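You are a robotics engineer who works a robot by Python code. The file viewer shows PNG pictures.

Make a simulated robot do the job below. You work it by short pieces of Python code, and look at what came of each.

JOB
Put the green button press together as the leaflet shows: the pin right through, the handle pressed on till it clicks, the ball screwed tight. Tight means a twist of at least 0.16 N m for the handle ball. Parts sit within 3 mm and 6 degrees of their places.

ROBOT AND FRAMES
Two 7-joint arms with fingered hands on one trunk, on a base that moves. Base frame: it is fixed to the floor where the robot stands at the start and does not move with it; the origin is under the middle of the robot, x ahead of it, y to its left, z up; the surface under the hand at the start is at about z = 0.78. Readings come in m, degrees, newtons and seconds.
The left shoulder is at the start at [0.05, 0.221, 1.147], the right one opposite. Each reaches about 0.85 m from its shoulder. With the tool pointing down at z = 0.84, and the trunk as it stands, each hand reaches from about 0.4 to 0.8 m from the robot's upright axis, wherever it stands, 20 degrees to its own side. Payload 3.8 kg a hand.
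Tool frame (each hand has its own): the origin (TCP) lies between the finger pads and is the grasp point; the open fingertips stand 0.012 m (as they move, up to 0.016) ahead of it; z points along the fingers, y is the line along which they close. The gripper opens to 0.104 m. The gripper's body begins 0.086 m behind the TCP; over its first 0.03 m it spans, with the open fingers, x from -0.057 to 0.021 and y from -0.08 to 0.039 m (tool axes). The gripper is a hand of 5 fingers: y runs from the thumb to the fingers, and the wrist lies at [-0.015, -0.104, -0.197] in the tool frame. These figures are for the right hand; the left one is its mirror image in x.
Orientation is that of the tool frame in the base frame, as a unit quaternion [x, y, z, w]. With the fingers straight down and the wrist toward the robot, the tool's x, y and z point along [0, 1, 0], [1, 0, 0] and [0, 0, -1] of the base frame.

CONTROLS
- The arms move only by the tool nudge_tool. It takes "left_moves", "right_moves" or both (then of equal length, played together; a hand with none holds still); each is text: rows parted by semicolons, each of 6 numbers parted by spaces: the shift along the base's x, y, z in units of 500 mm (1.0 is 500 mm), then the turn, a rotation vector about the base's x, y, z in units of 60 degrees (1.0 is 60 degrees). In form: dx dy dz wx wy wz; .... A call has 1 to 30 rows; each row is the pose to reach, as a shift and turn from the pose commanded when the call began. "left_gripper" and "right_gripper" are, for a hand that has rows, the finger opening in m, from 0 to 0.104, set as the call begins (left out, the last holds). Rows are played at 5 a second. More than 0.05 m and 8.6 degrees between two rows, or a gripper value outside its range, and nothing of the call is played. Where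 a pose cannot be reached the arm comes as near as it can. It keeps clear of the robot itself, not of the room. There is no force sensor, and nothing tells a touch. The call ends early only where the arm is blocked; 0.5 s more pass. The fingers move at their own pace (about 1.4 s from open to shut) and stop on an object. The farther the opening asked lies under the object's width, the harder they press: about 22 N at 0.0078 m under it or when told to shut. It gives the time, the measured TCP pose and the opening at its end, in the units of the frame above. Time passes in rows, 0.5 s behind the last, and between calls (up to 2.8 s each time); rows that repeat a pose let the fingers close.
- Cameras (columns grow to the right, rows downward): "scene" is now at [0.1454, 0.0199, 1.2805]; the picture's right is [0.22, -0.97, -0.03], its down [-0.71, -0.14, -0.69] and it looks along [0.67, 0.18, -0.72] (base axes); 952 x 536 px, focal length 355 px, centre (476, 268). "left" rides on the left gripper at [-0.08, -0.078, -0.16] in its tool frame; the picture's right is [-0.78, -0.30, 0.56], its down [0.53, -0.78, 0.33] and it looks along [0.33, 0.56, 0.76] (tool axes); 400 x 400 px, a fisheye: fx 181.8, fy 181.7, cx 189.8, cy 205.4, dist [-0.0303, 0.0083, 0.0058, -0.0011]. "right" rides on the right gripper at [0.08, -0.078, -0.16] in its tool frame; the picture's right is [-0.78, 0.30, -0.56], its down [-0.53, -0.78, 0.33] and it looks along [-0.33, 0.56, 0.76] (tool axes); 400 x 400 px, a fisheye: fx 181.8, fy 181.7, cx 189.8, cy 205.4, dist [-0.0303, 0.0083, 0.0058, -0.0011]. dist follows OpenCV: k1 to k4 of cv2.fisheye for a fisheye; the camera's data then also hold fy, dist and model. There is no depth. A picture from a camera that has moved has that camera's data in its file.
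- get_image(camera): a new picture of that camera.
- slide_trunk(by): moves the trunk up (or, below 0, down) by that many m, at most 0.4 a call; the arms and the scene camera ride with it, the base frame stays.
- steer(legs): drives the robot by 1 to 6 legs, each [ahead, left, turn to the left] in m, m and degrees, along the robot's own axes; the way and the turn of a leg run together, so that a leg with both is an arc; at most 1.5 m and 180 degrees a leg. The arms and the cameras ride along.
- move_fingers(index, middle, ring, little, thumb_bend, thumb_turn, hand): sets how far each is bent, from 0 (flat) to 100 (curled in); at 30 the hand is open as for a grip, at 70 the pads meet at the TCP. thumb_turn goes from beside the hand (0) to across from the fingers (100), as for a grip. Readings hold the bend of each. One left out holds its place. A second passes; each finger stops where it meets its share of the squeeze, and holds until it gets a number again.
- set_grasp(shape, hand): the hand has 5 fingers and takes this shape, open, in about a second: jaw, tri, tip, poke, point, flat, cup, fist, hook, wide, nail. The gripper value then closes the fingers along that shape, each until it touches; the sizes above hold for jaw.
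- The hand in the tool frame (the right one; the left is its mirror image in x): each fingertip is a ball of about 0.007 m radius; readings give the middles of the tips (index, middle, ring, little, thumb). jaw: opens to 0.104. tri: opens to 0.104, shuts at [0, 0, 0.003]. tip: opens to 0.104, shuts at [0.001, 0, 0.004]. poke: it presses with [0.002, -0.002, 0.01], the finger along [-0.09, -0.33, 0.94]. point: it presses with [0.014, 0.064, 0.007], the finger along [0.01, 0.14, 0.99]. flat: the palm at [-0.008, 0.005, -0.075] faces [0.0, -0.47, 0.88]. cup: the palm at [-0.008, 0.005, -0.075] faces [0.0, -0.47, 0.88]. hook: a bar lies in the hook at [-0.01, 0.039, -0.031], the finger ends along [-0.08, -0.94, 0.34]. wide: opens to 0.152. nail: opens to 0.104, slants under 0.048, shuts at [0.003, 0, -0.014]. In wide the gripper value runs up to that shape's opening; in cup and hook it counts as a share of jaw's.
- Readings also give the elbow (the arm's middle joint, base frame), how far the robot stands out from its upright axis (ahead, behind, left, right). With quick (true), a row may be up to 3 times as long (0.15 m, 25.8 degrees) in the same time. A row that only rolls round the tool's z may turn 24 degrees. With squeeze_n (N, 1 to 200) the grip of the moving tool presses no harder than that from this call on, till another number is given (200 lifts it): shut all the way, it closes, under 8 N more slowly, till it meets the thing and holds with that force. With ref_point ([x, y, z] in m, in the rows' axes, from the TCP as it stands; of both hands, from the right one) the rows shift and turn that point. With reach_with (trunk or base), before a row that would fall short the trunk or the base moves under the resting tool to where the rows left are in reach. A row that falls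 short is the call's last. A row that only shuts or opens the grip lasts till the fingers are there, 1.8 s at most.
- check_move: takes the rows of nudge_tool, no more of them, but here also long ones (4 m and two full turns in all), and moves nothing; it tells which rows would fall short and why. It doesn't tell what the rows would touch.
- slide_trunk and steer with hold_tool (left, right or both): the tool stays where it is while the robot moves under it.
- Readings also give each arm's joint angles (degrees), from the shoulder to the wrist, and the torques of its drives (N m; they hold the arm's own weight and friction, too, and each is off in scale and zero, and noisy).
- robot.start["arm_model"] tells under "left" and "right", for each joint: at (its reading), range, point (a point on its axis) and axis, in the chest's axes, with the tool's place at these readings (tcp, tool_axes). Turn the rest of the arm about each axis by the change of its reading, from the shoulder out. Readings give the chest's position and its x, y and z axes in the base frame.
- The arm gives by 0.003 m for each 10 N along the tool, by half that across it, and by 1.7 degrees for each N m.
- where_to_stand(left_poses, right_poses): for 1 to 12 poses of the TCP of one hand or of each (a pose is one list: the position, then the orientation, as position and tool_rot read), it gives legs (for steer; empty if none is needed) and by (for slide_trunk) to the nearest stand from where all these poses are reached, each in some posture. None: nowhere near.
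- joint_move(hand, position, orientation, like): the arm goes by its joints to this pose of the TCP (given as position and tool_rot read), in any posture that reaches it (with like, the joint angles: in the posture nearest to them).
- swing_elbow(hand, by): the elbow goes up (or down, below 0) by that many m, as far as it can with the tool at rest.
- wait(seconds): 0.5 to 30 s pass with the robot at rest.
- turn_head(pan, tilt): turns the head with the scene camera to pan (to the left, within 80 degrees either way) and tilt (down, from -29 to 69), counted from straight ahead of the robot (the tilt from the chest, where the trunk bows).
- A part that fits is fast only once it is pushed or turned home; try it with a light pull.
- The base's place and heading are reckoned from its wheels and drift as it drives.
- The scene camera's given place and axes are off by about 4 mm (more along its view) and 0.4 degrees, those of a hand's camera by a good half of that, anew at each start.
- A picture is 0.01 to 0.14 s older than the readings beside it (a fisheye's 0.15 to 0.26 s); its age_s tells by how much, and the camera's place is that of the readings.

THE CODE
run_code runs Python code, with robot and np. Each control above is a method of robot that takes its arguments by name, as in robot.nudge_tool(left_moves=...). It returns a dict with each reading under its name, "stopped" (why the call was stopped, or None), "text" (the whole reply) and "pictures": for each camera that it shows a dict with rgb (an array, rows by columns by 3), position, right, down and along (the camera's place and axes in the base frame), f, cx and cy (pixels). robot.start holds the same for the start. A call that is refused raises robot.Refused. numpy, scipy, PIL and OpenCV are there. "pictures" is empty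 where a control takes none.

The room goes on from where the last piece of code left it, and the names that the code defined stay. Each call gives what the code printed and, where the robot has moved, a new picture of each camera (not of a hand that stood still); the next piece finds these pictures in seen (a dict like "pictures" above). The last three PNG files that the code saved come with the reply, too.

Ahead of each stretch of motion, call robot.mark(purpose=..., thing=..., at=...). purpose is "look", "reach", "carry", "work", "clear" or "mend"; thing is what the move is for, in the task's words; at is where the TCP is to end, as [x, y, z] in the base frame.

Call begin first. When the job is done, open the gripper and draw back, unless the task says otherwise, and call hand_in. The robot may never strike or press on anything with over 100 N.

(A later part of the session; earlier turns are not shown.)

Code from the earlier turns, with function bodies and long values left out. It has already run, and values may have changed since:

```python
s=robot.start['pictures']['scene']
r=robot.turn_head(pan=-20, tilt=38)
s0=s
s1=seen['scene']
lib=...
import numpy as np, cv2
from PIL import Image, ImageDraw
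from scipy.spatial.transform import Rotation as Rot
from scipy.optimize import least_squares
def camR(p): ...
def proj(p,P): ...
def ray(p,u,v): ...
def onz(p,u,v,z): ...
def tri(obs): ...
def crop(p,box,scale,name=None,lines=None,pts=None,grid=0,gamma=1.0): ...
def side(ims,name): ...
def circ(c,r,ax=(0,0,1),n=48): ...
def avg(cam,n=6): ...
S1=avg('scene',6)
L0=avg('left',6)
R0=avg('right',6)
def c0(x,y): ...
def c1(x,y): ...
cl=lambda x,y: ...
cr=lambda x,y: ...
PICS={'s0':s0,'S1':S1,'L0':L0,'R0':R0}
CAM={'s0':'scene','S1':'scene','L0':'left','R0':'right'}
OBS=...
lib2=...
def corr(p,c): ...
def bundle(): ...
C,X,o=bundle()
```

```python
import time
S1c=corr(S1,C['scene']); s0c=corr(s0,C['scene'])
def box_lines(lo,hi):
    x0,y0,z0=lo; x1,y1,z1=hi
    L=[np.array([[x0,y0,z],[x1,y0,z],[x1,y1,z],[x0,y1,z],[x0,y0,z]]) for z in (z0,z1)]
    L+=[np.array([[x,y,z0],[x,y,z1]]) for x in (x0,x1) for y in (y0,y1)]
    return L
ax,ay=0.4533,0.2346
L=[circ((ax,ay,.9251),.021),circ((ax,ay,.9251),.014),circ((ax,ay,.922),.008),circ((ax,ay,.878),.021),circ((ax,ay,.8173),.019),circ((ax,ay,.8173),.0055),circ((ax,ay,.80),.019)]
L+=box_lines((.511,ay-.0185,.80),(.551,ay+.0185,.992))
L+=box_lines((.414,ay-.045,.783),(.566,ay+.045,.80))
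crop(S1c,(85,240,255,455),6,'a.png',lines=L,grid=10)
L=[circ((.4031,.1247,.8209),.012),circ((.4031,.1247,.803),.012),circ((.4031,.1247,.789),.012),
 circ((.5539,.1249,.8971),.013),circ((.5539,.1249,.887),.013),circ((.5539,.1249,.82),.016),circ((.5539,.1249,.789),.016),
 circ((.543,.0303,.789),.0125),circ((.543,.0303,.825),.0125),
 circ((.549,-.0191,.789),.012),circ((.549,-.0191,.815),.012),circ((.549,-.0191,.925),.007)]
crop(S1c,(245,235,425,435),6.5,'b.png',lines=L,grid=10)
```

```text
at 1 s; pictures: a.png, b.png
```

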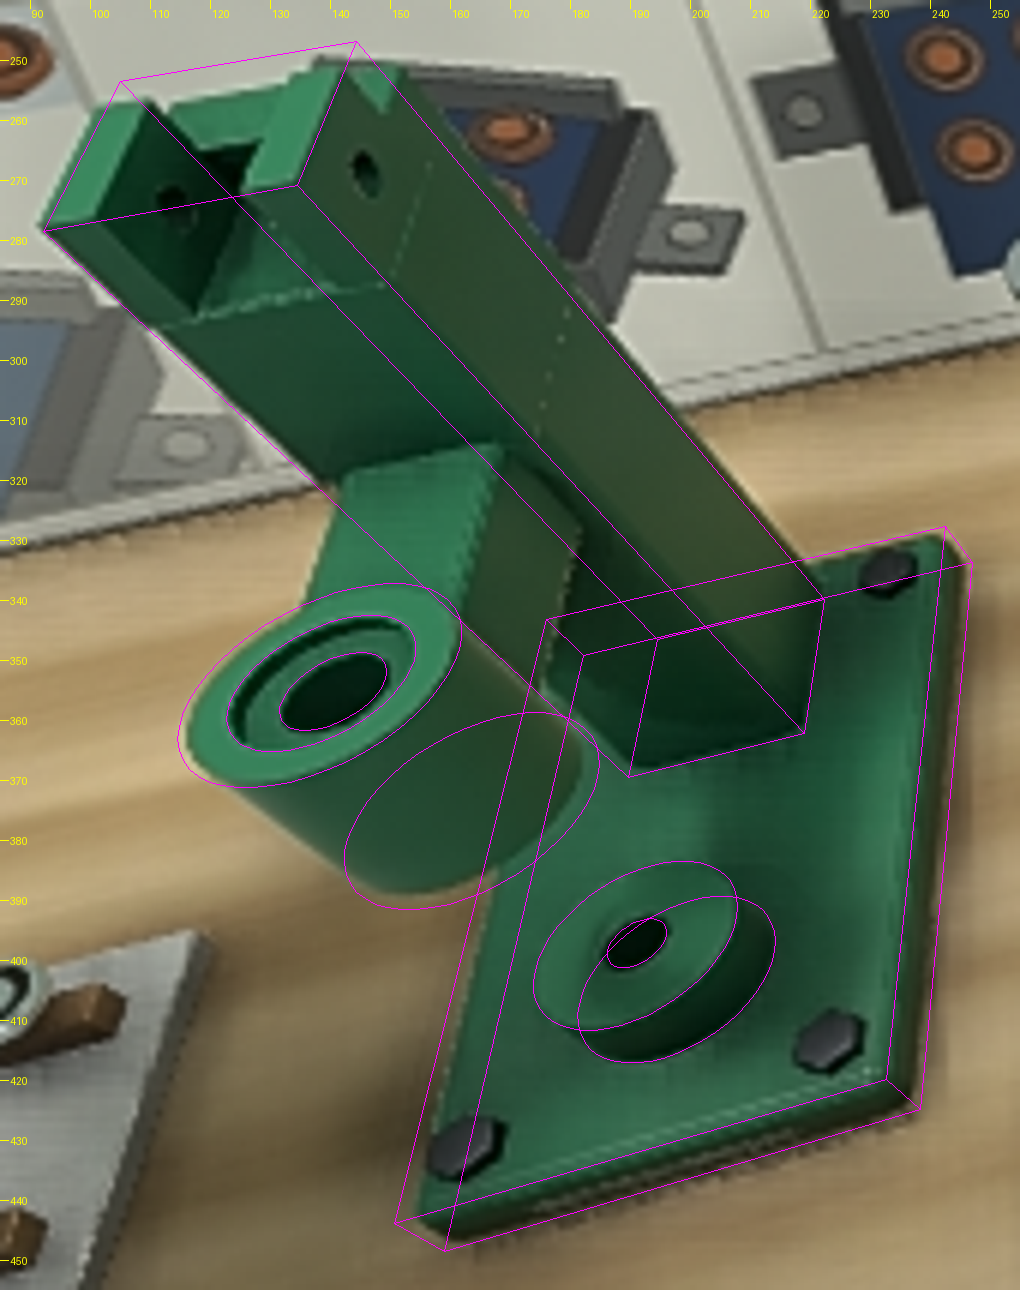

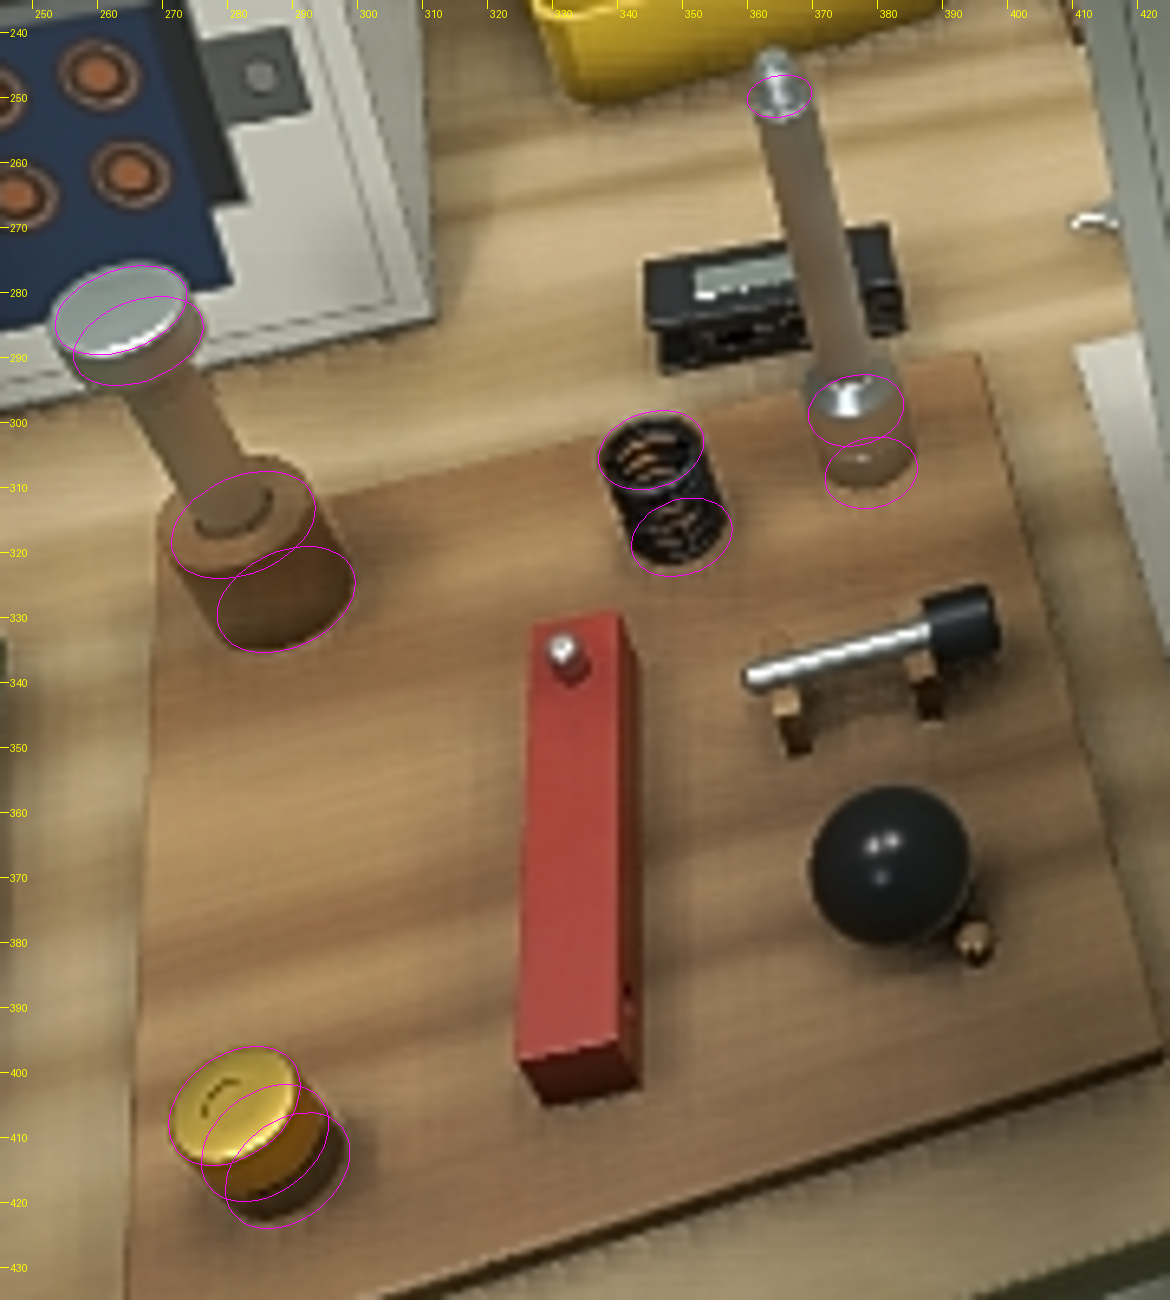

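```python
L0c=corr(L0,C['left']); R0c=corr(R0,C['right'])
print('leaflet BL',tri([(s0c,597,396),(S1c,439,379),(R0c,*cr(800,1222))]))
print('leaflet TL',tri([(s0c,641.3,180),(S1c,400.5,174),(R0c,148.5,200.5)]))
print('leaflet TR',tri([(S1c,666.5,136),(R0c,262,262)]))
print('leaflet BR', onz(S1c,662.5,311,.783), 'foot', onz(s0c,596,294.5,.783))
print('spare BR',tri([(s0c,*c0(792,432)),(S1c,*c1(1045,243)),(R0c,*cr(750,460))]))
print('spare TR',tri([(s0c,526.5,90.5),(S1c,261,107)]), 'TL',tri([(s0c,313.5,80.5),(L0c,130,164)]), 'BL',onz(s0c,320,231,.783))
print('table edge',onz(s0c,90,327,.783),onz(s0c,590,428,.783),onz(S1c,748,313,.783))
print('plate',onz(s0c,321,356,.786),onz(s0c,361,288,.786))
lib3=r'''
class Arm:
    def __init__(s,m):
        s.q0=np.radians(m['at']); s.lim=np.radians(m['range']); s.p=np.array(m['point']); s.a=np.array(m['axis']); s.a/=np.linalg.norm(s.a,axis=1)[:,None]
        s.tcp=np.array(m['tcp']); U,_,Vt=np.linalg.svd(np.array(m['tool_axes']).T); s.R=U@Vt
    def fk(s,q,chest):
        cp,cR=chest; R=cR.copy(); t=np.array(cp,float); pts=[]; axs=[]
        for i in range(7):
            pts.append(R@s.p[i]+t); axs.append(R@s.a[i])
            Ri=Rot.from_rotvec(s.a[i]*(q[i]-s.q0[i])).as_matrix()
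            t=t+R@(s.p[i]-Ri@s.p[i]); R=R@Ri
        return R@s.tcp+t,R@s.R,np.array(pts),np.array(axs)
    def ik(s,P,R,chest,q0,w=1e-3):
        def f(q):
            p,r,_,_=s.fk(q,chest)
            return np.r_[p-P,0.2*Rot.from_matrix(r@R.T).as_rotvec(),w*(q-q0)]
        o=least_squares(f,np.clip(q0,s.lim[:,0]+1e-3,s.lim[:,1]-1e-3),bounds=(s.lim[:,0],s.lim[:,1]))
        return o.x,np.linalg.norm(o.fun[:6])
def chest_of(r): return np.array(r['chest position']),np.array(r['chest axes']).T
R_DOWN=np.array([[0,1,0],[1,0,0],[0,0,-1.]])
def tool(yaw=0,roll=0,pitch=0):
    """fingers down, wrist to robot; yaw about base z; roll about tool y; pitch about tool x"""
    return Rot.from_euler('z',yaw,degrees=True).as_matrix()@R_DOWN@Rot.from_euler('x',pitch,degrees=True).as_matrix()@Rot.from_euler('y',roll,degrees=True).as_matrix()
'''
exec(lib3); open('lib.py','a').write(lib3)
ARM={h:Arm(robot.start['arm_model'][h]) for h in('left','right')}
ch=chest_of(robot.start)
for h in ARM: print(ARM[h].fk(np.radians(robot.start[h+'_joint angles']),ch)[:3])
print(tool(90,-60)); print(tool(-90,60))
```

```text
leaflet BL (array([ 0.3888, -0.0819,  0.7862]), [array([ 1.3, -0.4]), array([0.8, 0.6]), array([-0.7, -0.5])])
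leaflet TL (array([ 0.5406, -0.0805,  1.0431]), [array([ 0.6, -0.3]), array([-1.3,  0.6]), array([0.5, 0.3])])
leaflet TR (array([ 0.5906, -0.5325,  1.0037]), [array([-14.9,   6.9]), array([5.7, 3.6])])
leaflet BR [ 0.3893 -0.5002  0.783 ] foot [ 0.58   -0.0805  0.783 ]
spare BR (array([0.6451, 0.0878, 0.7847]), [array([0.1, 0.2]), array([-0.5, -0.1]), array([0.1, 0.1])])
spare TR (array([0.8033, 0.0888, 1.042 ]), [array([-0. ,  0.2]), array([-0.1, -0.2])]) TL (array([0.7912, 0.4995, 1.048 ]), [array([ 0.4, -0.4]), array([-0. ,  0.4])]) BL [0.6501 0.5098 0.783 ]
table edge [0.3367 0.7819 0.783 ] [ 0.3423 -0.0714  0.783 ] [ 0.3355 -0.6504  0.783 ]
plate [0.3661 0.3439 0.786 ] [0.5108 0.3435 0.786 ]
(array([0.4595, 0.345 , 1.1243]), array([[-0.0005,  1.    , -0.0005],
       [ 1.    ,  0.0005, -0.0005],
       [-0.0005, -0.0005, -1.    ]]), array([[0.0501, 0.1521, 1.1471],
       [0.0501, 0.2211, 1.1471],
       [0.0884, 0.2911, 1.1109],
       [0.198 , 0.4545, 1.0479],
       [0.2623, 0.4386, 1.1346],
       [0.3551, 0.36  , 1.3215],
       [0.3882, 0.36  , 1.2776]]))
(array([ 0.4438, -0.1119,  1.1871]), array([[-0.0004,  1.    , -0.0005],
       [ 1.    ,  0.0004, -0.0012],
       [-0.0012, -0.0005, -1.    ]]), array([[ 0.0501, -0.152 ,  1.1471],
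       [ 0.0501, -0.2211,  1.1471],
       [ 0.1188, -0.2753,  1.1523],
       [ 0.2917, -0.3836,  1.184 ],
       [ 0.3249, -0.3076,  1.2549],
       [ 0.3394, -0.1267,  1.3845],
       [ 0.3725, -0.1267,  1.3406]]))
[[-0.5    0.     0.866]
 [ 0.     1.    -0.   ]
 [-0.866  0.    -0.5  ]]
[[ 0.5    0.     0.866]
 [ 0.    -1.     0.   ]
 [ 0.866  0.    -0.5  ]]
at 1 s; pictures: none, as the robot has not moved
```

```python
lib4=r'''
def pose_of(r,h): return np.array(r[h+'_position'],float),Rot.from_quat(r[h+'_tool_rot']).as_matrix()
def rows_text(P0,R0,poses):
    out=[]
    for P,R in poses:
        w=Rot.from_matrix(R@R0.T).as_rotvec()/np.radians(60); d=(np.asarray(P)-P0)/0.5
        out.append(' '.join('%.6f'%v for v in np.r_[d,w]))
    return '; '.join(out)
'''
exec(lib4); open('lib.py','a').write(lib4)
CUR=robot.get_image(camera='scene')
print(CUR.keys())
ST=r
CMD={h:pose_of(ST,h) for h in('left','right')}
def chk(h,poses):
    o=robot.check_move(**{h+'_moves':rows_text(*CMD[h],poses)}); return o
o=chk('right',[((0.403,0.125,0.90),tool(90,-60)),((0.403,0.125,0.813),tool(90,-60)),((0.403,0.235,0.845),tool(90,-60)),((0.453,0.235,0.826),tool(90,-60))])
print(o)
o=chk('left',[((0.403,0.125,0.90),tool(-90,60)),((0.403,0.125,0.813),tool(-90,60)),((0.403,0.235,0.845),tool(-90,60)),((0.453,0.235,0.826),tool(-90,60))])
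print(o)
```

```text
dict_keys(['stopped', 'text', 'taken', 'pictures'])
{'stopped': None, 'text': 'every row is in reach\nright fingertips at the last pose, as now bent (base frame): [[0.452, 0.292, 0.82], [0.462, 0.293, 0.834], [0.467, 0.293, 0.851], [0.458, 0.291, 0.874], [0.455, 0.175, 0.826]]', 'every row is in reach': '', 'right fingertips at the last pose, as now bent (base frame)': [[0.452, 0.292, 0.82], [0.462, 0.293, 0.834], [0.467, 0.293, 0.851], [0.458, 0.291, 0.874], [0.455, 0.175, 0.826]], 'pictures': {}}
{'stopped': None, 'text': 'left hand would fall short: row 1, 2, 3, 4 (row 1: joint 4 at its end (1 is at the shoulder); short by 0.196 m and 63.0 degrees; another posture of the arm reaches the last pose; with reach_with the robot looks for a place from which the rows are in reach)\nleft fingertips at the last pose, as now bent (base frame): [[0.452, 0.176, 0.819], [0.461, 0.175, 0.833], [0.466, 0.174, 0.85], [0.458, 0.177, 0.873], [0.454, 0.293, 0.825]]', 'left hand would fall short': 'row 1, 2, 3, 4 (row 1: joint 4 at its end (1 is at the shoulder); short by 0.196 m and 63.0 degrees; another posture of the arm reaches the last pose; with reach_with the robot looks for a place from which the rows are in reach)', 'left fingertips at the last pose, as now bent (base frame)': [[0.452, 0.176, 0.819], [0.461, 0.175, 0.833], [0.466, 0.174, 0.85], [0.458, 0.177, 0.873], [0.454, 0.293, 0.825]], 'pictures': {}}
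at 1 s; pictures: scene
```

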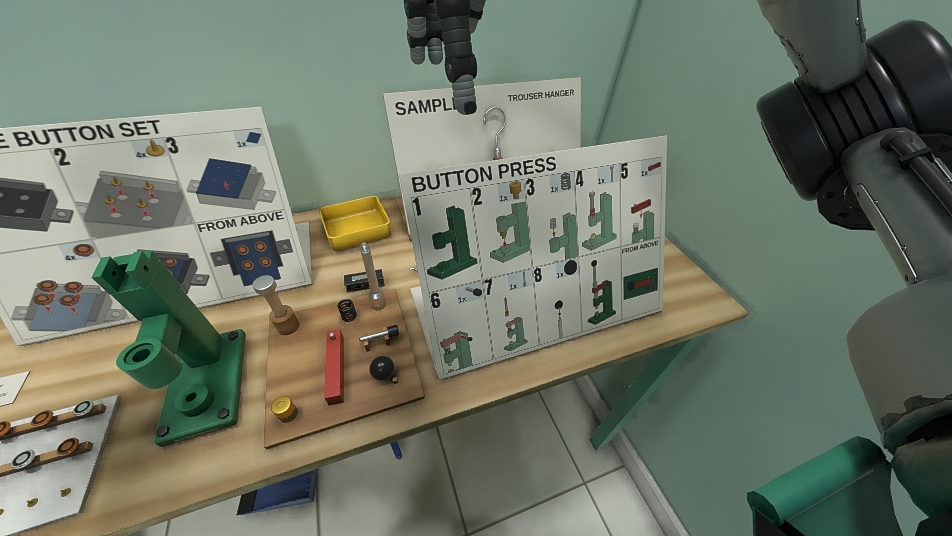

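```python
lib5=r'''
CAMOFF={'left':np.array([-0.08,-0.078,-0.16]),'right':np.array([0.08,-0.078,-0.16])}
def hand_spheres(h,open_=1.0):
    """coarse hand model in tool frame: (x,y,z,r)"""
    S=[]
    def cap(a,b,r,n=4):
        for t in np.linspace(0,1,n): S.append(np.r_[np.array(a)*(1-t)+np.array(b)*t,r])
    op=np.broadcast_to(open_,5)
    for i,(x,dz) in enumerate(((.006,0),(-.011,0),(-.028,-.004),(-.045,-.018))):
        yt=.007+.052*op[i]; xb=x*1.15+.004
        cap((x,yt,.004+dz),(x,.035+.027*op[i],-.02+dz),.008); cap((x,.035+.027*op[i],-.02+dz),(x,.05+.012*op[i],-.05+dz*.6),.01); cap((x,.05+.012*op[i],-.05+dz*.6),(xb,.025,-.088),.011)
        cap((xb,.025,-.092),(xb*.8-.003,-.04,-.125),.015)
    yt=-.007-.052*op[4]
    cap((0,yt,.003),(0,-.03-.028*op[4],-.025),.009); cap((0,-.03-.028*op[4],-.025),(0,-.045-.01*op[4],-.06),.011); cap((0,-.05,-.06),(0,-.05,-.11),.016)
    cap((-.015,-.06,-.135),(-.015,-.104,-.197),.04)
    cap((.08,-.078,-.16),(.03,-.085,-.17),.022,3)
    S=np.array(S)
    if h=='left': S[:,0]*=-1
    return S
'''
exec(lib5); open('lib.py','a').write(lib5)
# camera axes in the tool frame, from the start readings
CAMT={}
for h in('left','right'):
    p=robot.start['pictures'][h]; P,R=pose_of(robot.start,h)
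    CAMT[h]=dict(pos=R.T@(p['position']-P),R=camR(p)@R,p=p); print(h,CAMT[h]['pos'],CAMT[h]['R'])
def vcam(h,P,R):
    q=dict(CAMT[h]['p']); q['position']=P+R@CAMT[h]['pos']; q['right'],q['down'],q['along']=CAMT[h]['R']@R.T; return q
mask=np.zeros((400,400),np.uint8); cv2.circle(mask,(190,205),175,255,-1)
cv2.fillPoly(mask,[np.array([(0,225),(80,202),(105,175),(140,162),(165,170),(200,190),(198,215),(175,220),(190,250),(230,285),(222,308),(185,305),(130,275),(115,300),(110,340),(90,399),(0,399)])],0)
dist=cv2.distanceTransform(mask,cv2.DIST_L2,5)
T=np.array([(.453,.235,.815),(.453,.235,.925),(.453,.235,1.0),(.528,.253,.98),(.453,.235,1.06)])
HS=hand_spheres('left'); rng=np.random.default_rng(0); res=[]
cpos=np.array([.465,.42,.905])
for Rm in Rot.random(30000,random_state=1).as_matrix():
    P=cpos-Rm@CAMT['left']['pos']; uv=proj(vcam('left',P,Rm),T)
    if uv.min()<0 or uv.max()>399: continue
    m=dist[uv[:,1].astype(int),uv[:,0].astype(int)].min()
    if m<3: continue
    W=P+HS[:,:3]@Rm.T
    if (W[:,2]-HS[:,3]).min()<.835: continue
    if ((W[:,1]-HS[:,3]<.345)&(W[:,0]-HS[:,3]<.575)).any(): continue
    if ((-(W[:,0]-.647)*.862+(W[:,2]-.785)*.507-HS[:,3])<.025).any(): continue
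    res.append((np.degrees(Rot.from_matrix(Rm@R_DOWN.T).magnitude()),m,P,Rm))
res.sort(key=lambda t:t[0]); print(len(res))
for a,m,P,Rm in res[:10]:
    q,e=ARM['left'].ik(P,Rm,ch,np.radians([30,30,0,90,0,-30,0]))
    print(round(a),round(m),P,Rm[:,2],Rm[:,1],np.degrees(q).round(),round(e,4),ARM['left'].fk(q,ch)[2][3])
```

```text
left [-0.0814 -0.0788 -0.1604] [[-0.7766 -0.2938  0.5573]
 [ 0.5331 -0.7778  0.3329]
 [ 0.3357  0.5556  0.7606]]
right [ 0.0801 -0.0787 -0.1592] [[-0.7754  0.2972 -0.5571]
 [-0.5361 -0.776   0.3322]
 [-0.3336  0.5563  0.7611]]
0
at 1 s; pictures: none, as the robot has not moved
```

```python
def ck(name,h,poses):
    t=chk(h,poses)['text'].split('\n')[0]; print(name,':',t[:330])
pre=[((0.403,0.125,0.90),tool(90,-60)),((0.42,0.2,0.93),tool(90,-45))]
ck('spring','right',pre+[((.543,.03,.815),tool(60,-30)),((.453,.235,.99),tool(90,-30)),((.453,.235,.95),tool(90,-30))])
ck('spring90','right',pre+[((.543,.03,.815),tool(90,-30))])
ck('ram','right',pre+[((.554,.125,.89),tool(60,-30)),((.554,.125,.95),tool(60,-30)),((.453,.235,1.08),tool(90,-30)),((.453,.235,.965),tool(90,-30))])
ck('lever -90 to 90','right',pre+[((.445,.055,.9),tool(0)),((.445,.055,.9),tool(-90)),((.445,.055,.805),tool(-90)),((.45,.1,1.0),tool(0)),((.48,.235,.98),tool(90))])
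ck('lever 90 to -90','right',pre+[((.445,.055,.805),tool(90)),((.45,.1,1.0),tool(0)),((.48,.235,.98),tool(-90))])
ck('lever left -90 to 90','left',[((.445,.055,.95),tool(-90)),((.445,.055,.805),tool(-90)),((.45,.1,1.0),tool(0)),((.48,.235,.98),tool(90))])
ck('pin','right',pre+[((.479,-.033,.9),tool(0,-20)),((.479,-.033,.81),tool(0,-20)),((.528,.16,.98),tool(0,-20)),((.528,.2,.98),tool(0,-20))])
ck('handle','right',pre+[((.549,-.019,.92),tool(0,-20)),((.549,-.019,.97),tool(0,-20)),((.453,.235,1.14),tool(60,-20)),((.453,.235,1.11),tool(60,-20))])
ck('ball','right',pre+[((.422,-.006,.81),tool(0)),((.453,.235,1.16),tool(90)),((.453,.235,1.14),tool(120)),((.453,.235,1.14),tool(60)),((.453,.235,1.14),tool(0)),((.453,.235,1.14),tool(-30))])
```

```text
spring : every row is in reach
spring90 : every row is in reach
ram : every row is in reach
lever -90 to 90 : every row is in reach
lever 90 to -90 : right hand would fall short: row 5 (row 5: joint 2, 6 at its end (1 is at the shoulder); short by 0.062 m and 39.0 degrees; no clear posture reaches the last pose from here; it does with the base 0.141 m ahead and 0.141 to the left; with reach_with the robot looks for a place from which the rows are in reach)
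lever left -90 to 90 : every row is in reach
pin : right hand would fall short: row 6 (row 6: joint 2 at its end (1 is at the shoulder); short by 0.022 m and 0.0 degrees; no clear posture reaches the last pose from here; it does with the base 0.071 m ahead and 0.071 to the left; it does with the tool turned by [15.0, 0.0, 0.0] degrees about the base axes; with reach_with the rob
handle : every row is in reach
ball : right hand would fall short: row 5, 8 (row 5: joint 2 at its end (1 is at the shoulder); short by 0.003 m and 4.0 degrees; no clear posture reaches the last pose from here; it does with the base 0.071 m ahead and 0.071 to the left; it does with the tool turned by [13.0, -7.0, 0.0] degrees about the base axes; with reach_with the
at 1 s; pictures: scene
```

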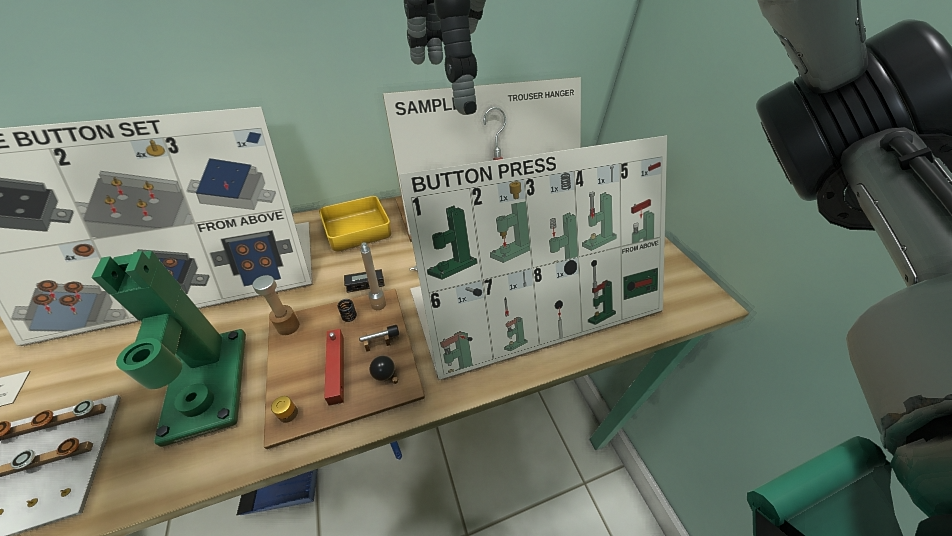

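```python
KEY={'die':((0.403,0.125,0.813),tool(90,-60)),'dieP':((0.453,0.235,0.826),tool(90,-60)),'spr':((.543,.03,.815),tool(75,-30)),'sprP':((.453,.235,.95),tool(90,-30)),
'ramP':((.453,.235,1.08),tool(90,-30)),'lev':((.445,.055,.805),tool(-90)),'levP':((.48,.235,.98),tool(90)),'pin':((.479,-.033,.81),tool(0,-20)),'pinP':((.528,.2,.98),tool(0,-20)),
'hanP':((.453,.235,1.13),tool(60,-10)),'ballA':((.453,.235,1.14),tool(110)),'ballB':((.453,.235,1.14),tool(-20))}
o=robot.where_to_stand(right_poses=[list(P)+list(Rot.from_matrix(R).as_quat()) for P,R in KEY.values()]); print(o['text'])
def best_ik(h,P,R,chest,n=6,seed=0):
    A=ARM[h]; rng=np.random.default_rng(seed); best=None; mid=A.lim.mean(1); half=(A.lim[:,1]-A.lim[:,0])/2
    for i in range(n):
        q0=np.radians([50,35,-30 if h=='right' else 0,90,50,-60,20])+rng.normal(0,.6,7)*(i>0)
        def f(q):
            p,r,_,_=A.fk(q,chest); return np.r_[p-P,0.2*Rot.from_matrix(r@R.T).as_rotvec(),2e-3*((q-mid)/half)**4]
        o=least_squares(f,np.clip(q0,A.lim[:,0]+.01,A.lim[:,1]-.01),bounds=(A.lim[:,0],A.lim[:,1]),max_nfev=60)
        if best is None or o.cost<best.cost: best=o
    q=best.x; return q,np.linalg.norm(best.fun[:6]),np.degrees(np.minimum(q-A.lim[:,0],A.lim[:,1]-q))
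for dx,dy,dz in[(0,0,0),(0,.08,0),(0,.14,0),(0,.14,.1)]:
    c2=(ch[0]+[dx,dy,dz],ch[1]); s_=''
    for k,(P,R) in KEY.items():
        q,e,m=best_ik('right',np.array(P),R,c2,3); s_+='%s:%d(j%d)%s '%(k,m.min(),m.argmin()+1,'!' if e>.002 else '')
    print((dx,dy,dz),s_)
res=[]; Rs=Rot.random(20000,random_state=1).as_matrix()
for cpos in [np.array(c) for c in[(.465,.43,.92),(.465,.46,.92),(.43,.45,.93),(.5,.46,.93)]]:
  res=[]
  for Rm in Rs:
    P=cpos-Rm@CAMT['left']['pos']
    W=P+HS[:,:3]@Rm.T
    if (W[:,2]-HS[:,3]).min()<.83: continue
    if ((W[:,1]-HS[:,3]<.335)&(W[:,0]-HS[:,3]<.57)).any(): continue
    if ((-(W[:,0]-.647)*.862+(W[:,2]-.785)*.507-HS[:,3])<.02).any(): continue
    uv=proj(vcam('left',P,Rm),T[:4])
    if uv.min()<0 or uv.max()>399: continue
    m=dist[uv[:,1].astype(int),uv[:,0].astype(int)].min()
    if m<1: continue
    res.append((np.degrees(Rot.from_matrix(Rm@R_DOWN.T).magnitude()),m,P,Rm))
  res.sort(key=lambda t:t[0]); print(cpos,len(res))
  for a,m,P,Rm in res[:4]:
    q,e,mm=best_ik('left',P,Rm,(ch[0]+[0,.1,0],ch[1]),3)
    print(round(a),round(m),P,Rm[:,2],Rm[:,1],np.degrees(q).round(),round(e,4),ARM['left'].fk(q,ch)[2][3])
```

```text
legs: [[0.075, 0.075, 0.0]]
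by: 0.0
(0, 0, 0) die:27(j4) dieP:23(j2) spr:44(j4) sprP:24(j2) ramP:23(j2) lev:5(j7) levP:15(j2) pin:13(j6) pinP:0(j2)! hanP:16(j2) ballA:3(j2) ballB:0(j2)! 
(0, 0.08, 0) die:17(j4) dieP:37(j4) spr:38(j4) sprP:37(j4) ramP:38(j2) lev:0(j2)! levP:31(j2) pin:21(j6) pinP:12(j2) hanP:32(j2) ballA:23(j2) ballB:13(j2) 
(0, 0.14, 0) die:12(j4) dieP:28(j4) spr:36(j4) sprP:28(j4) ramP:32(j4) lev:2(j7) levP:41(j2) pin:25(j4) pinP:23(j2) hanP:43(j6) ballA:28(j6) ballB:21(j6) 
(0, 0.14, 0.1) die:29(j4) dieP:43(j2) spr:48(j4) sprP:32(j4) ramP:28(j4) lev:1(j6) levP:41(j2) pin:37(j6) pinP:24(j2) hanP:36(j4) ballA:35(j6) ballB:25(j2) 
[0.465 0.43  0.92 ] 1
83 5 [0.6083 0.2985 0.8929] [ 0.2703 -0.8218 -0.5016] [ 0.3371 -0.4073  0.8488] [ 39.  19.   6.  57. 109. -80. -81.] 0.0 [0.2176 0.3189 0.9267]
[0.465 0.46  0.92 ] 4
83 11 [0.6083 0.3285 0.8929] [ 0.2703 -0.8218 -0.5016] [ 0.3371 -0.4073  0.8488] [ 42.  22.   6.  51. 111. -83. -83.] 0.0 [0.2242 0.3319 0.9383]
86 1 [0.6184 0.338  0.9085] [ 0.4261 -0.7282 -0.5369] [ 0.1604 -0.5232  0.837 ] [ 41.  23.   6.  57. 110. -81. -93.] 0.0 [0.2188 0.3382 0.9374]
87 7 [0.6134 0.332  0.9076] [ 0.391  -0.7476 -0.5368] [ 0.1491 -0.5241  0.8385] [ 41.  23.   4.  56. 111. -82. -93.] 0.0 [0.221  0.3395 0.9398]
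87 10 [0.6223 0.3468 0.8884] [ 0.5276 -0.4899 -0.694 ] [ 0.0468 -0.799   0.5995] [  39.   30.   -2.   67.  103.  -75. -101.] 0.0 [0.2047 0.365  0.9432]
[0.43 0.45 0.93] 3
76 6 [0.5933 0.3459 0.8974] [ 0.3885 -0.7759 -0.497 ] [ 0.4527 -0.309   0.8364] [ 29.  19.  15.  71. 106. -74. -72.] 0.0 [0.1737 0.3221 0.9007]
79 2 [0.6093 0.3753 0.901 ] [ 0.645  -0.3316 -0.6885] [ 0.2006 -0.7959  0.5712] [ 26.  30.   6.  85.  95. -64. -92.] 0.0 [0.1551 0.3716 0.9179]
80 5 [0.6066 0.3678 0.9049] [ 0.6304 -0.3931 -0.6694] [ 0.177  -0.7668  0.617 ] [ 27.  30.   6.  83.  99. -65. -93.] 0.0 [0.1571 0.3714 0.9188]
[0.5  0.46 0.93] 10
89 8 [0.6218 0.3083 0.9031] [ 0.1354 -0.8623 -0.488 ] [ 0.2923 -0.4359  0.8512] [ 58.  21.  -2.  28. 112. -92. -89.] 0.0 [0.2782 0.3241 0.9936]
89 6 [0.618  0.3051 0.9045] [ 0.0785 -0.9083 -0.4109] [ 0.3908 -0.3512  0.8509] [ 58.  19.   2.  25. 111. -93. -83.] 0.0001 [0.2805 0.3187 0.9936]
93 15 [0.6309 0.3165 0.9009] [ 0.342  -0.673  -0.6558] [-0.0052 -0.6993  0.7148] [  54.   27.  -11.   44.  111.  -86. -103.] 0.0 [0.2594 0.3467 0.984 ]
94 6 [0.6193 0.3044 0.9183] [ 0.1757 -0.8604 -0.4784] [ 0.1513 -0.4566  0.8767] [ 58.  21.  -4.  30. 115. -94. -95.] 0.0 [0.2785 0.3256 0.995 ]
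at 1 s; pictures: scene
```

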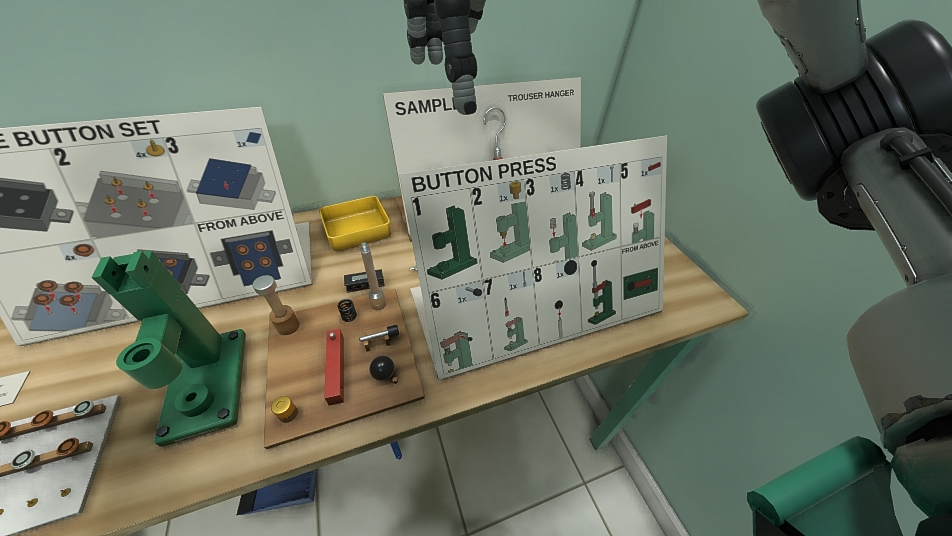

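```python
lib6=r'''
from scipy.spatial.transform import Slerp, RotationSpline
from scipy.interpolate import PchipInterpolator
def make_path(P0,R0,wps,vmax=0.035,wmax=7.0,ease=True,n=None):
    Ps=np.array([P0]+[np.asarray(w[0],float) for w in wps]); Rs=Rot.from_matrix([R0]+[w[1] for w in wps])
    seg=[max(np.linalg.norm(Ps[i+1]-Ps[i])/vmax,np.degrees((Rs[i+1]*Rs[i].inv()).magnitude())/wmax,1e-3) for i in range(len(wps))]
    t=np.r_[0,np.cumsum(seg)]; fp=PchipInterpolator(t,Ps) if len(t)>2 else (lambda x:Ps[0]+(Ps[1]-Ps[0])*(np.asarray(x)/t[1])[:,None])
    sl=Slerp(t,Rs)
    N=n or max(1,int(np.ceil(t[-1]*(1.2 if ease else 1))))
    while True:
        u=np.arange(1,N+1)/N
        if ease and N>3: u=0.6*u+0.4*(u*u*(3-2*u))
        tt=np.clip(u*t[-1],0,t[-1]); P=fp(tt); R=sl(tt)
        dP=np.linalg.norm(np.diff(np.r_[[P0],P],axis=0),axis=1).max()
        RR=Rot.from_matrix(np.r_[[R0],R.as_matrix()]); dR=np.degrees((RR[1:]*RR[:-1].inv()).magnitude()).max()
        if dP<0.048 and dR<8.4: break
        N+=1
    return list(zip(P,R.as_matrix()))
def sd_box(X,lo,hi):
    c=(np.array(lo)+hi)/2; h=(np.array(hi)-lo)/2; q=np.abs(X-c)-h
    return np.linalg.norm(np.maximum(q,0),axis=-1)+np.minimum(q.max(-1),0)
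def sd_cyl(X,x,y,r,z0,z1):
    q=np.stack([np.hypot(X[...,0]-x,X[...,1]-y)-r,np.abs(X[...,2]-(z0+z1)/2)-(z1-z0)/2],-1)
    return np.linalg.norm(np.maximum(q,0),axis=-1)+np.minimum(q.max(-1),0)
def sd_leaf(X,x0,y0,y1):
    u=np.array([.507,0,.862]); n=np.array([-.862,0,.507]); D=X-[x0,0,.785]
    return sd_box(np.stack([D@u,X[...,1],D@n],-1),(0,y0,-.004),(.30,y1,0.001))
'''
exec(lib6); open('lib.py','a').write(lib6)
OBST={'table':lambda X:sd_box(X,(.337,-.65,.75),(.9,.78,.784)),'tray':lambda X:sd_box(X,(.37,-.055,.78),(.58,.154,.79)),
'leaf':lambda X:sd_leaf(X,.389,-.5,-.081),'leaf2':lambda X:sd_leaf(X,.646,.088,.51),
'base':lambda X:sd_box(X,(.414,.19,.78),(.566,.28,.804)),'boss':lambda X:sd_cyl(X,ax,ay,.019,.78,.8173),'guide':lambda X:sd_cyl(X,ax,ay,.0205,.879,.925),
'arm':lambda X:sd_box(X,(ax,ay-.012,.885),(.52,ay+.012,.92)),'column':lambda X:sd_box(X,(.511,ay-.019,.78),(.552,ay+.019,.992)),
'die':lambda X:sd_cyl(X,.4031,.1247,.012,.78,.821),'ram':lambda X:sd_cyl(X,.5539,.1249,.015,.78,.897),'spring':lambda X:sd_cyl(X,.543,.0303,.0125,.78,.825),
'handle':lambda X:np.minimum(sd_cyl(X,.549,-.019,.007,.78,.936),sd_cyl(X,.549,-.019,.012,.78,.82)),'lever':lambda X:sd_box(X,(.398,.046,.78),(.502,.064,.813)),
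'pin':lambda X:sd_box(X,(.47,-.042,.78),(.488,.02,.819)),'ball':lambda X:np.linalg.norm(X-[.4219,-.0057,.808],axis=-1)-.0175,
'plate':lambda X:sd_box(X,(.366,.343,.78),(.512,.62,.815))}
def clearance(h,poses,open_=1.0,skip=(),top=4):
    S=hand_spheres(h,open_); out={}
    for i,(P,R) in enumerate(poses):
        W=np.asarray(P)+S[:,:3]@R.T
        for k,f in OBST.items():
            if k in skip: continue
            d=(f(W)-S[:,3]).min()
            if k not in out or d<out[k][0]: out[k]=(d,i)
    return [(k,round(d*1000),i) for k,(d,i) in sorted(out.items(),key=lambda t:t[1][0])[:top]]
LOG=[]
def go(h,wps,grip=None,sq=None,vmax=.035,wmax=7.,ease=True,hold=0,n=None,other=None,quiet=False,**kw):
    global ST
    poses=make_path(*CMD[h],wps,vmax,wmax,ease,n); poses+= [poses[-1]]*hold
    assert len(poses)<=30,len(poses)
    a={h+'_moves':rows_text(*CMD[h],poses)}
    if grip is not None: a[h+'_gripper']=grip
    if sq is not None: a['squeeze_n']=sq
    if other:
        h2='left' if h=='right' else 'right'; p2=make_path(*CMD[h2],other['wps'],n=len(poses)); assert len(p2)==len(poses),(len(p2),len(poses))
        a[h2+'_moves']=rows_text(*CMD[h2],p2)
        if other.get('grip') is not None: a[h2+'_gripper']=other['grip']
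    r=robot.nudge_tool(**a,**kw); ST=r; LOG.append({k:v for k,v in r.items() if k!='pictures'})
    CMD[h]=poses[-1]
    if other: CMD[h2]=p2[-1]
    if r['stopped']: print('STOPPED',r['stopped']); print(r['text'])
    if not quiet: rep(h)
    return r
def rep(h):
    P,R=pose_of(ST,h)
    print(h,'t',ST['time_s'],'pos',P,'err mm',((P-CMD[h][0])*1000).round(1),'rot err',np.degrees(Rot.from_matrix(R@CMD[h][1].T).as_rotvec()).round(2),'w',ST[h+'_gripper_width'],'q',ST[h+'_joint angles'],'chest z',ST['chest position'][2])
for a in(50,55,60):
    print(a,clearance('right',[((.450,.2346,z),tool(90,-a)) for z in(.826,.835,.846)],[.23,.23,.75,.75,.23]), clearance('right',[((.400,.1247,.812),tool(90,-a))],.7))
wA=[((0.425,0.06,0.99),tool(50,-28))]; wB=[((0.385,0.125,0.865),tool(90,-55))]
pa=make_path(*CMD['right'],wA+wB); print(len(pa),clearance('right',pa))
ck('die','right',wA+wB+[((.400,.1247,.812),tool(90,-55)),((.400,.1247,.85),tool(90,-55)),((.40,.2346,.85),tool(90,-55)),((.45,.2346,.826),tool(90,-55))])
ck('left','left',[((.53,.1,1.0),tool(0)),((.543,.03,.815),tool(5)),((.50,.1,1.0),tool(20)),((.453,.235,.95),tool(60)),((.554,.125,.89),tool(40)),((.554,.125,.96),tool(40)),((.453,.235,1.08),tool(60)),((.453,.235,.965),tool(60))])
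```

```text
50 [('boss', -6, 0), ('base', 7, 0), ('guide', 14, 2), ('arm', 23, 2)] [('lever', 7, 0), ('tray', 11, 0), ('table', 13, 0), ('base', 18, 0)]
55 [('boss', -6, 0), ('base', 7, 0), ('guide', 14, 2), ('arm', 23, 2)] [('lever', 7, 0), ('tray', 11, 0), ('table', 13, 0), ('base', 18, 0)]
60 [('boss', -6, 0), ('base', 7, 0), ('guide', 14, 2), ('arm', 23, 2)] [('lever', 7, 0), ('tray', 12, 0), ('table', 13, 0), ('base', 18, 0)]
18 [('guide', 41, 15), ('lever', 42, 17), ('arm', 51, 15), ('base', 53, 17)]
die : every row is in reach
left : every row is in reach
at 1 s; pictures: scene
```

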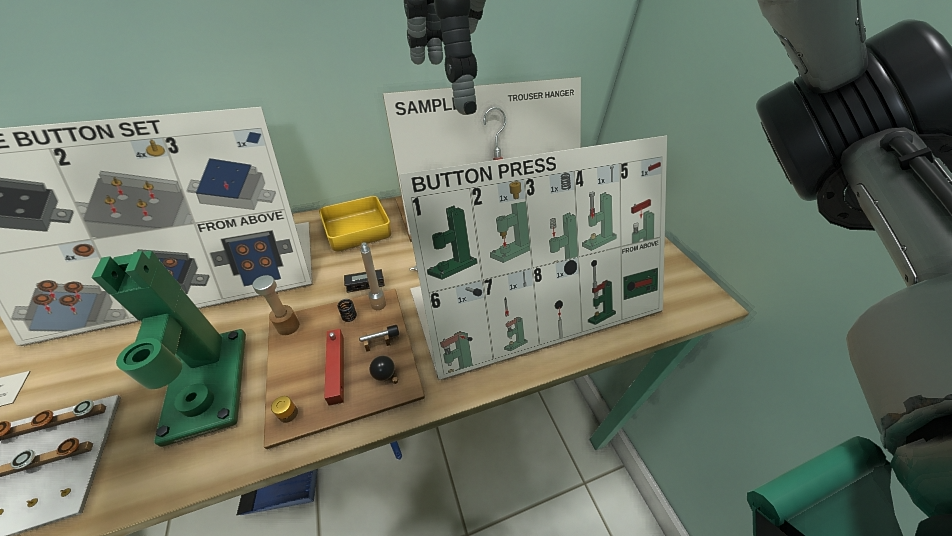

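```python
VIEWS={'s0':dict(s0,cam='scene'),'S1':dict(S1,cam='scene'),'L0':dict(L0,cam='left'),'R0':dict(R0,cam='right')}
def snap(name,cam,n=5):
    p=avg(cam,n); p['cam']=cam
    if cam!='scene': p['hand']=pose_of(ST,cam)
    p['st']={k:v for k,v in ST.items() if k not in('pictures','text')}
    VIEWS[name]=p; return p
robot.mark(purpose="reach", thing="die", at=[0.400,0.125,0.812])
go('right',wA,grip=0.08,sq=12)
snap('R1','right')
go('right',wB)
snap('R2','right'); snap('S2','scene')
side([crop(VIEWS['R1'],(0,0,400,400),2.2),crop(VIEWS['R2'],(0,0,400,400),2.2)],'a.png')
print(ST['right_fingertips'],ST['right_bend'],ST['right_elbow'])
```

```text
right t 3.8 pos [0.4247 0.0583 0.9903] err mm [-0.3 -1.7  0.3] rot err [0.07 0.02 0.11] w 0.0807 q [99.4, 20.8, -86.6, 122.3, 48.2, -87.2, 42.1] chest z 1.153
right t 6.1 pos [0.3841 0.1245 0.8649] err mm [-0.9 -0.5 -0.1] rot err [-0.    0.08  0.  ] w 0.0807 q [93.2, 14.6, -116.3, 125.2, 1.6, -66.3, 33.2] chest z 1.1524
[[0.0058, 0.0473, 0.0038], [-0.012, 0.0482, 0.0042], [-0.0267, 0.0483, -0.0003], [-0.0429, 0.0481, -0.0156], [0.0006, -0.048, 0.0029]] [39.0, 39.0, 39.0, 40.0, 39.0, 98.0] [0.3391, -0.2696, 1.1092]
at 6 s; pictures: scene, right, a.png
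```

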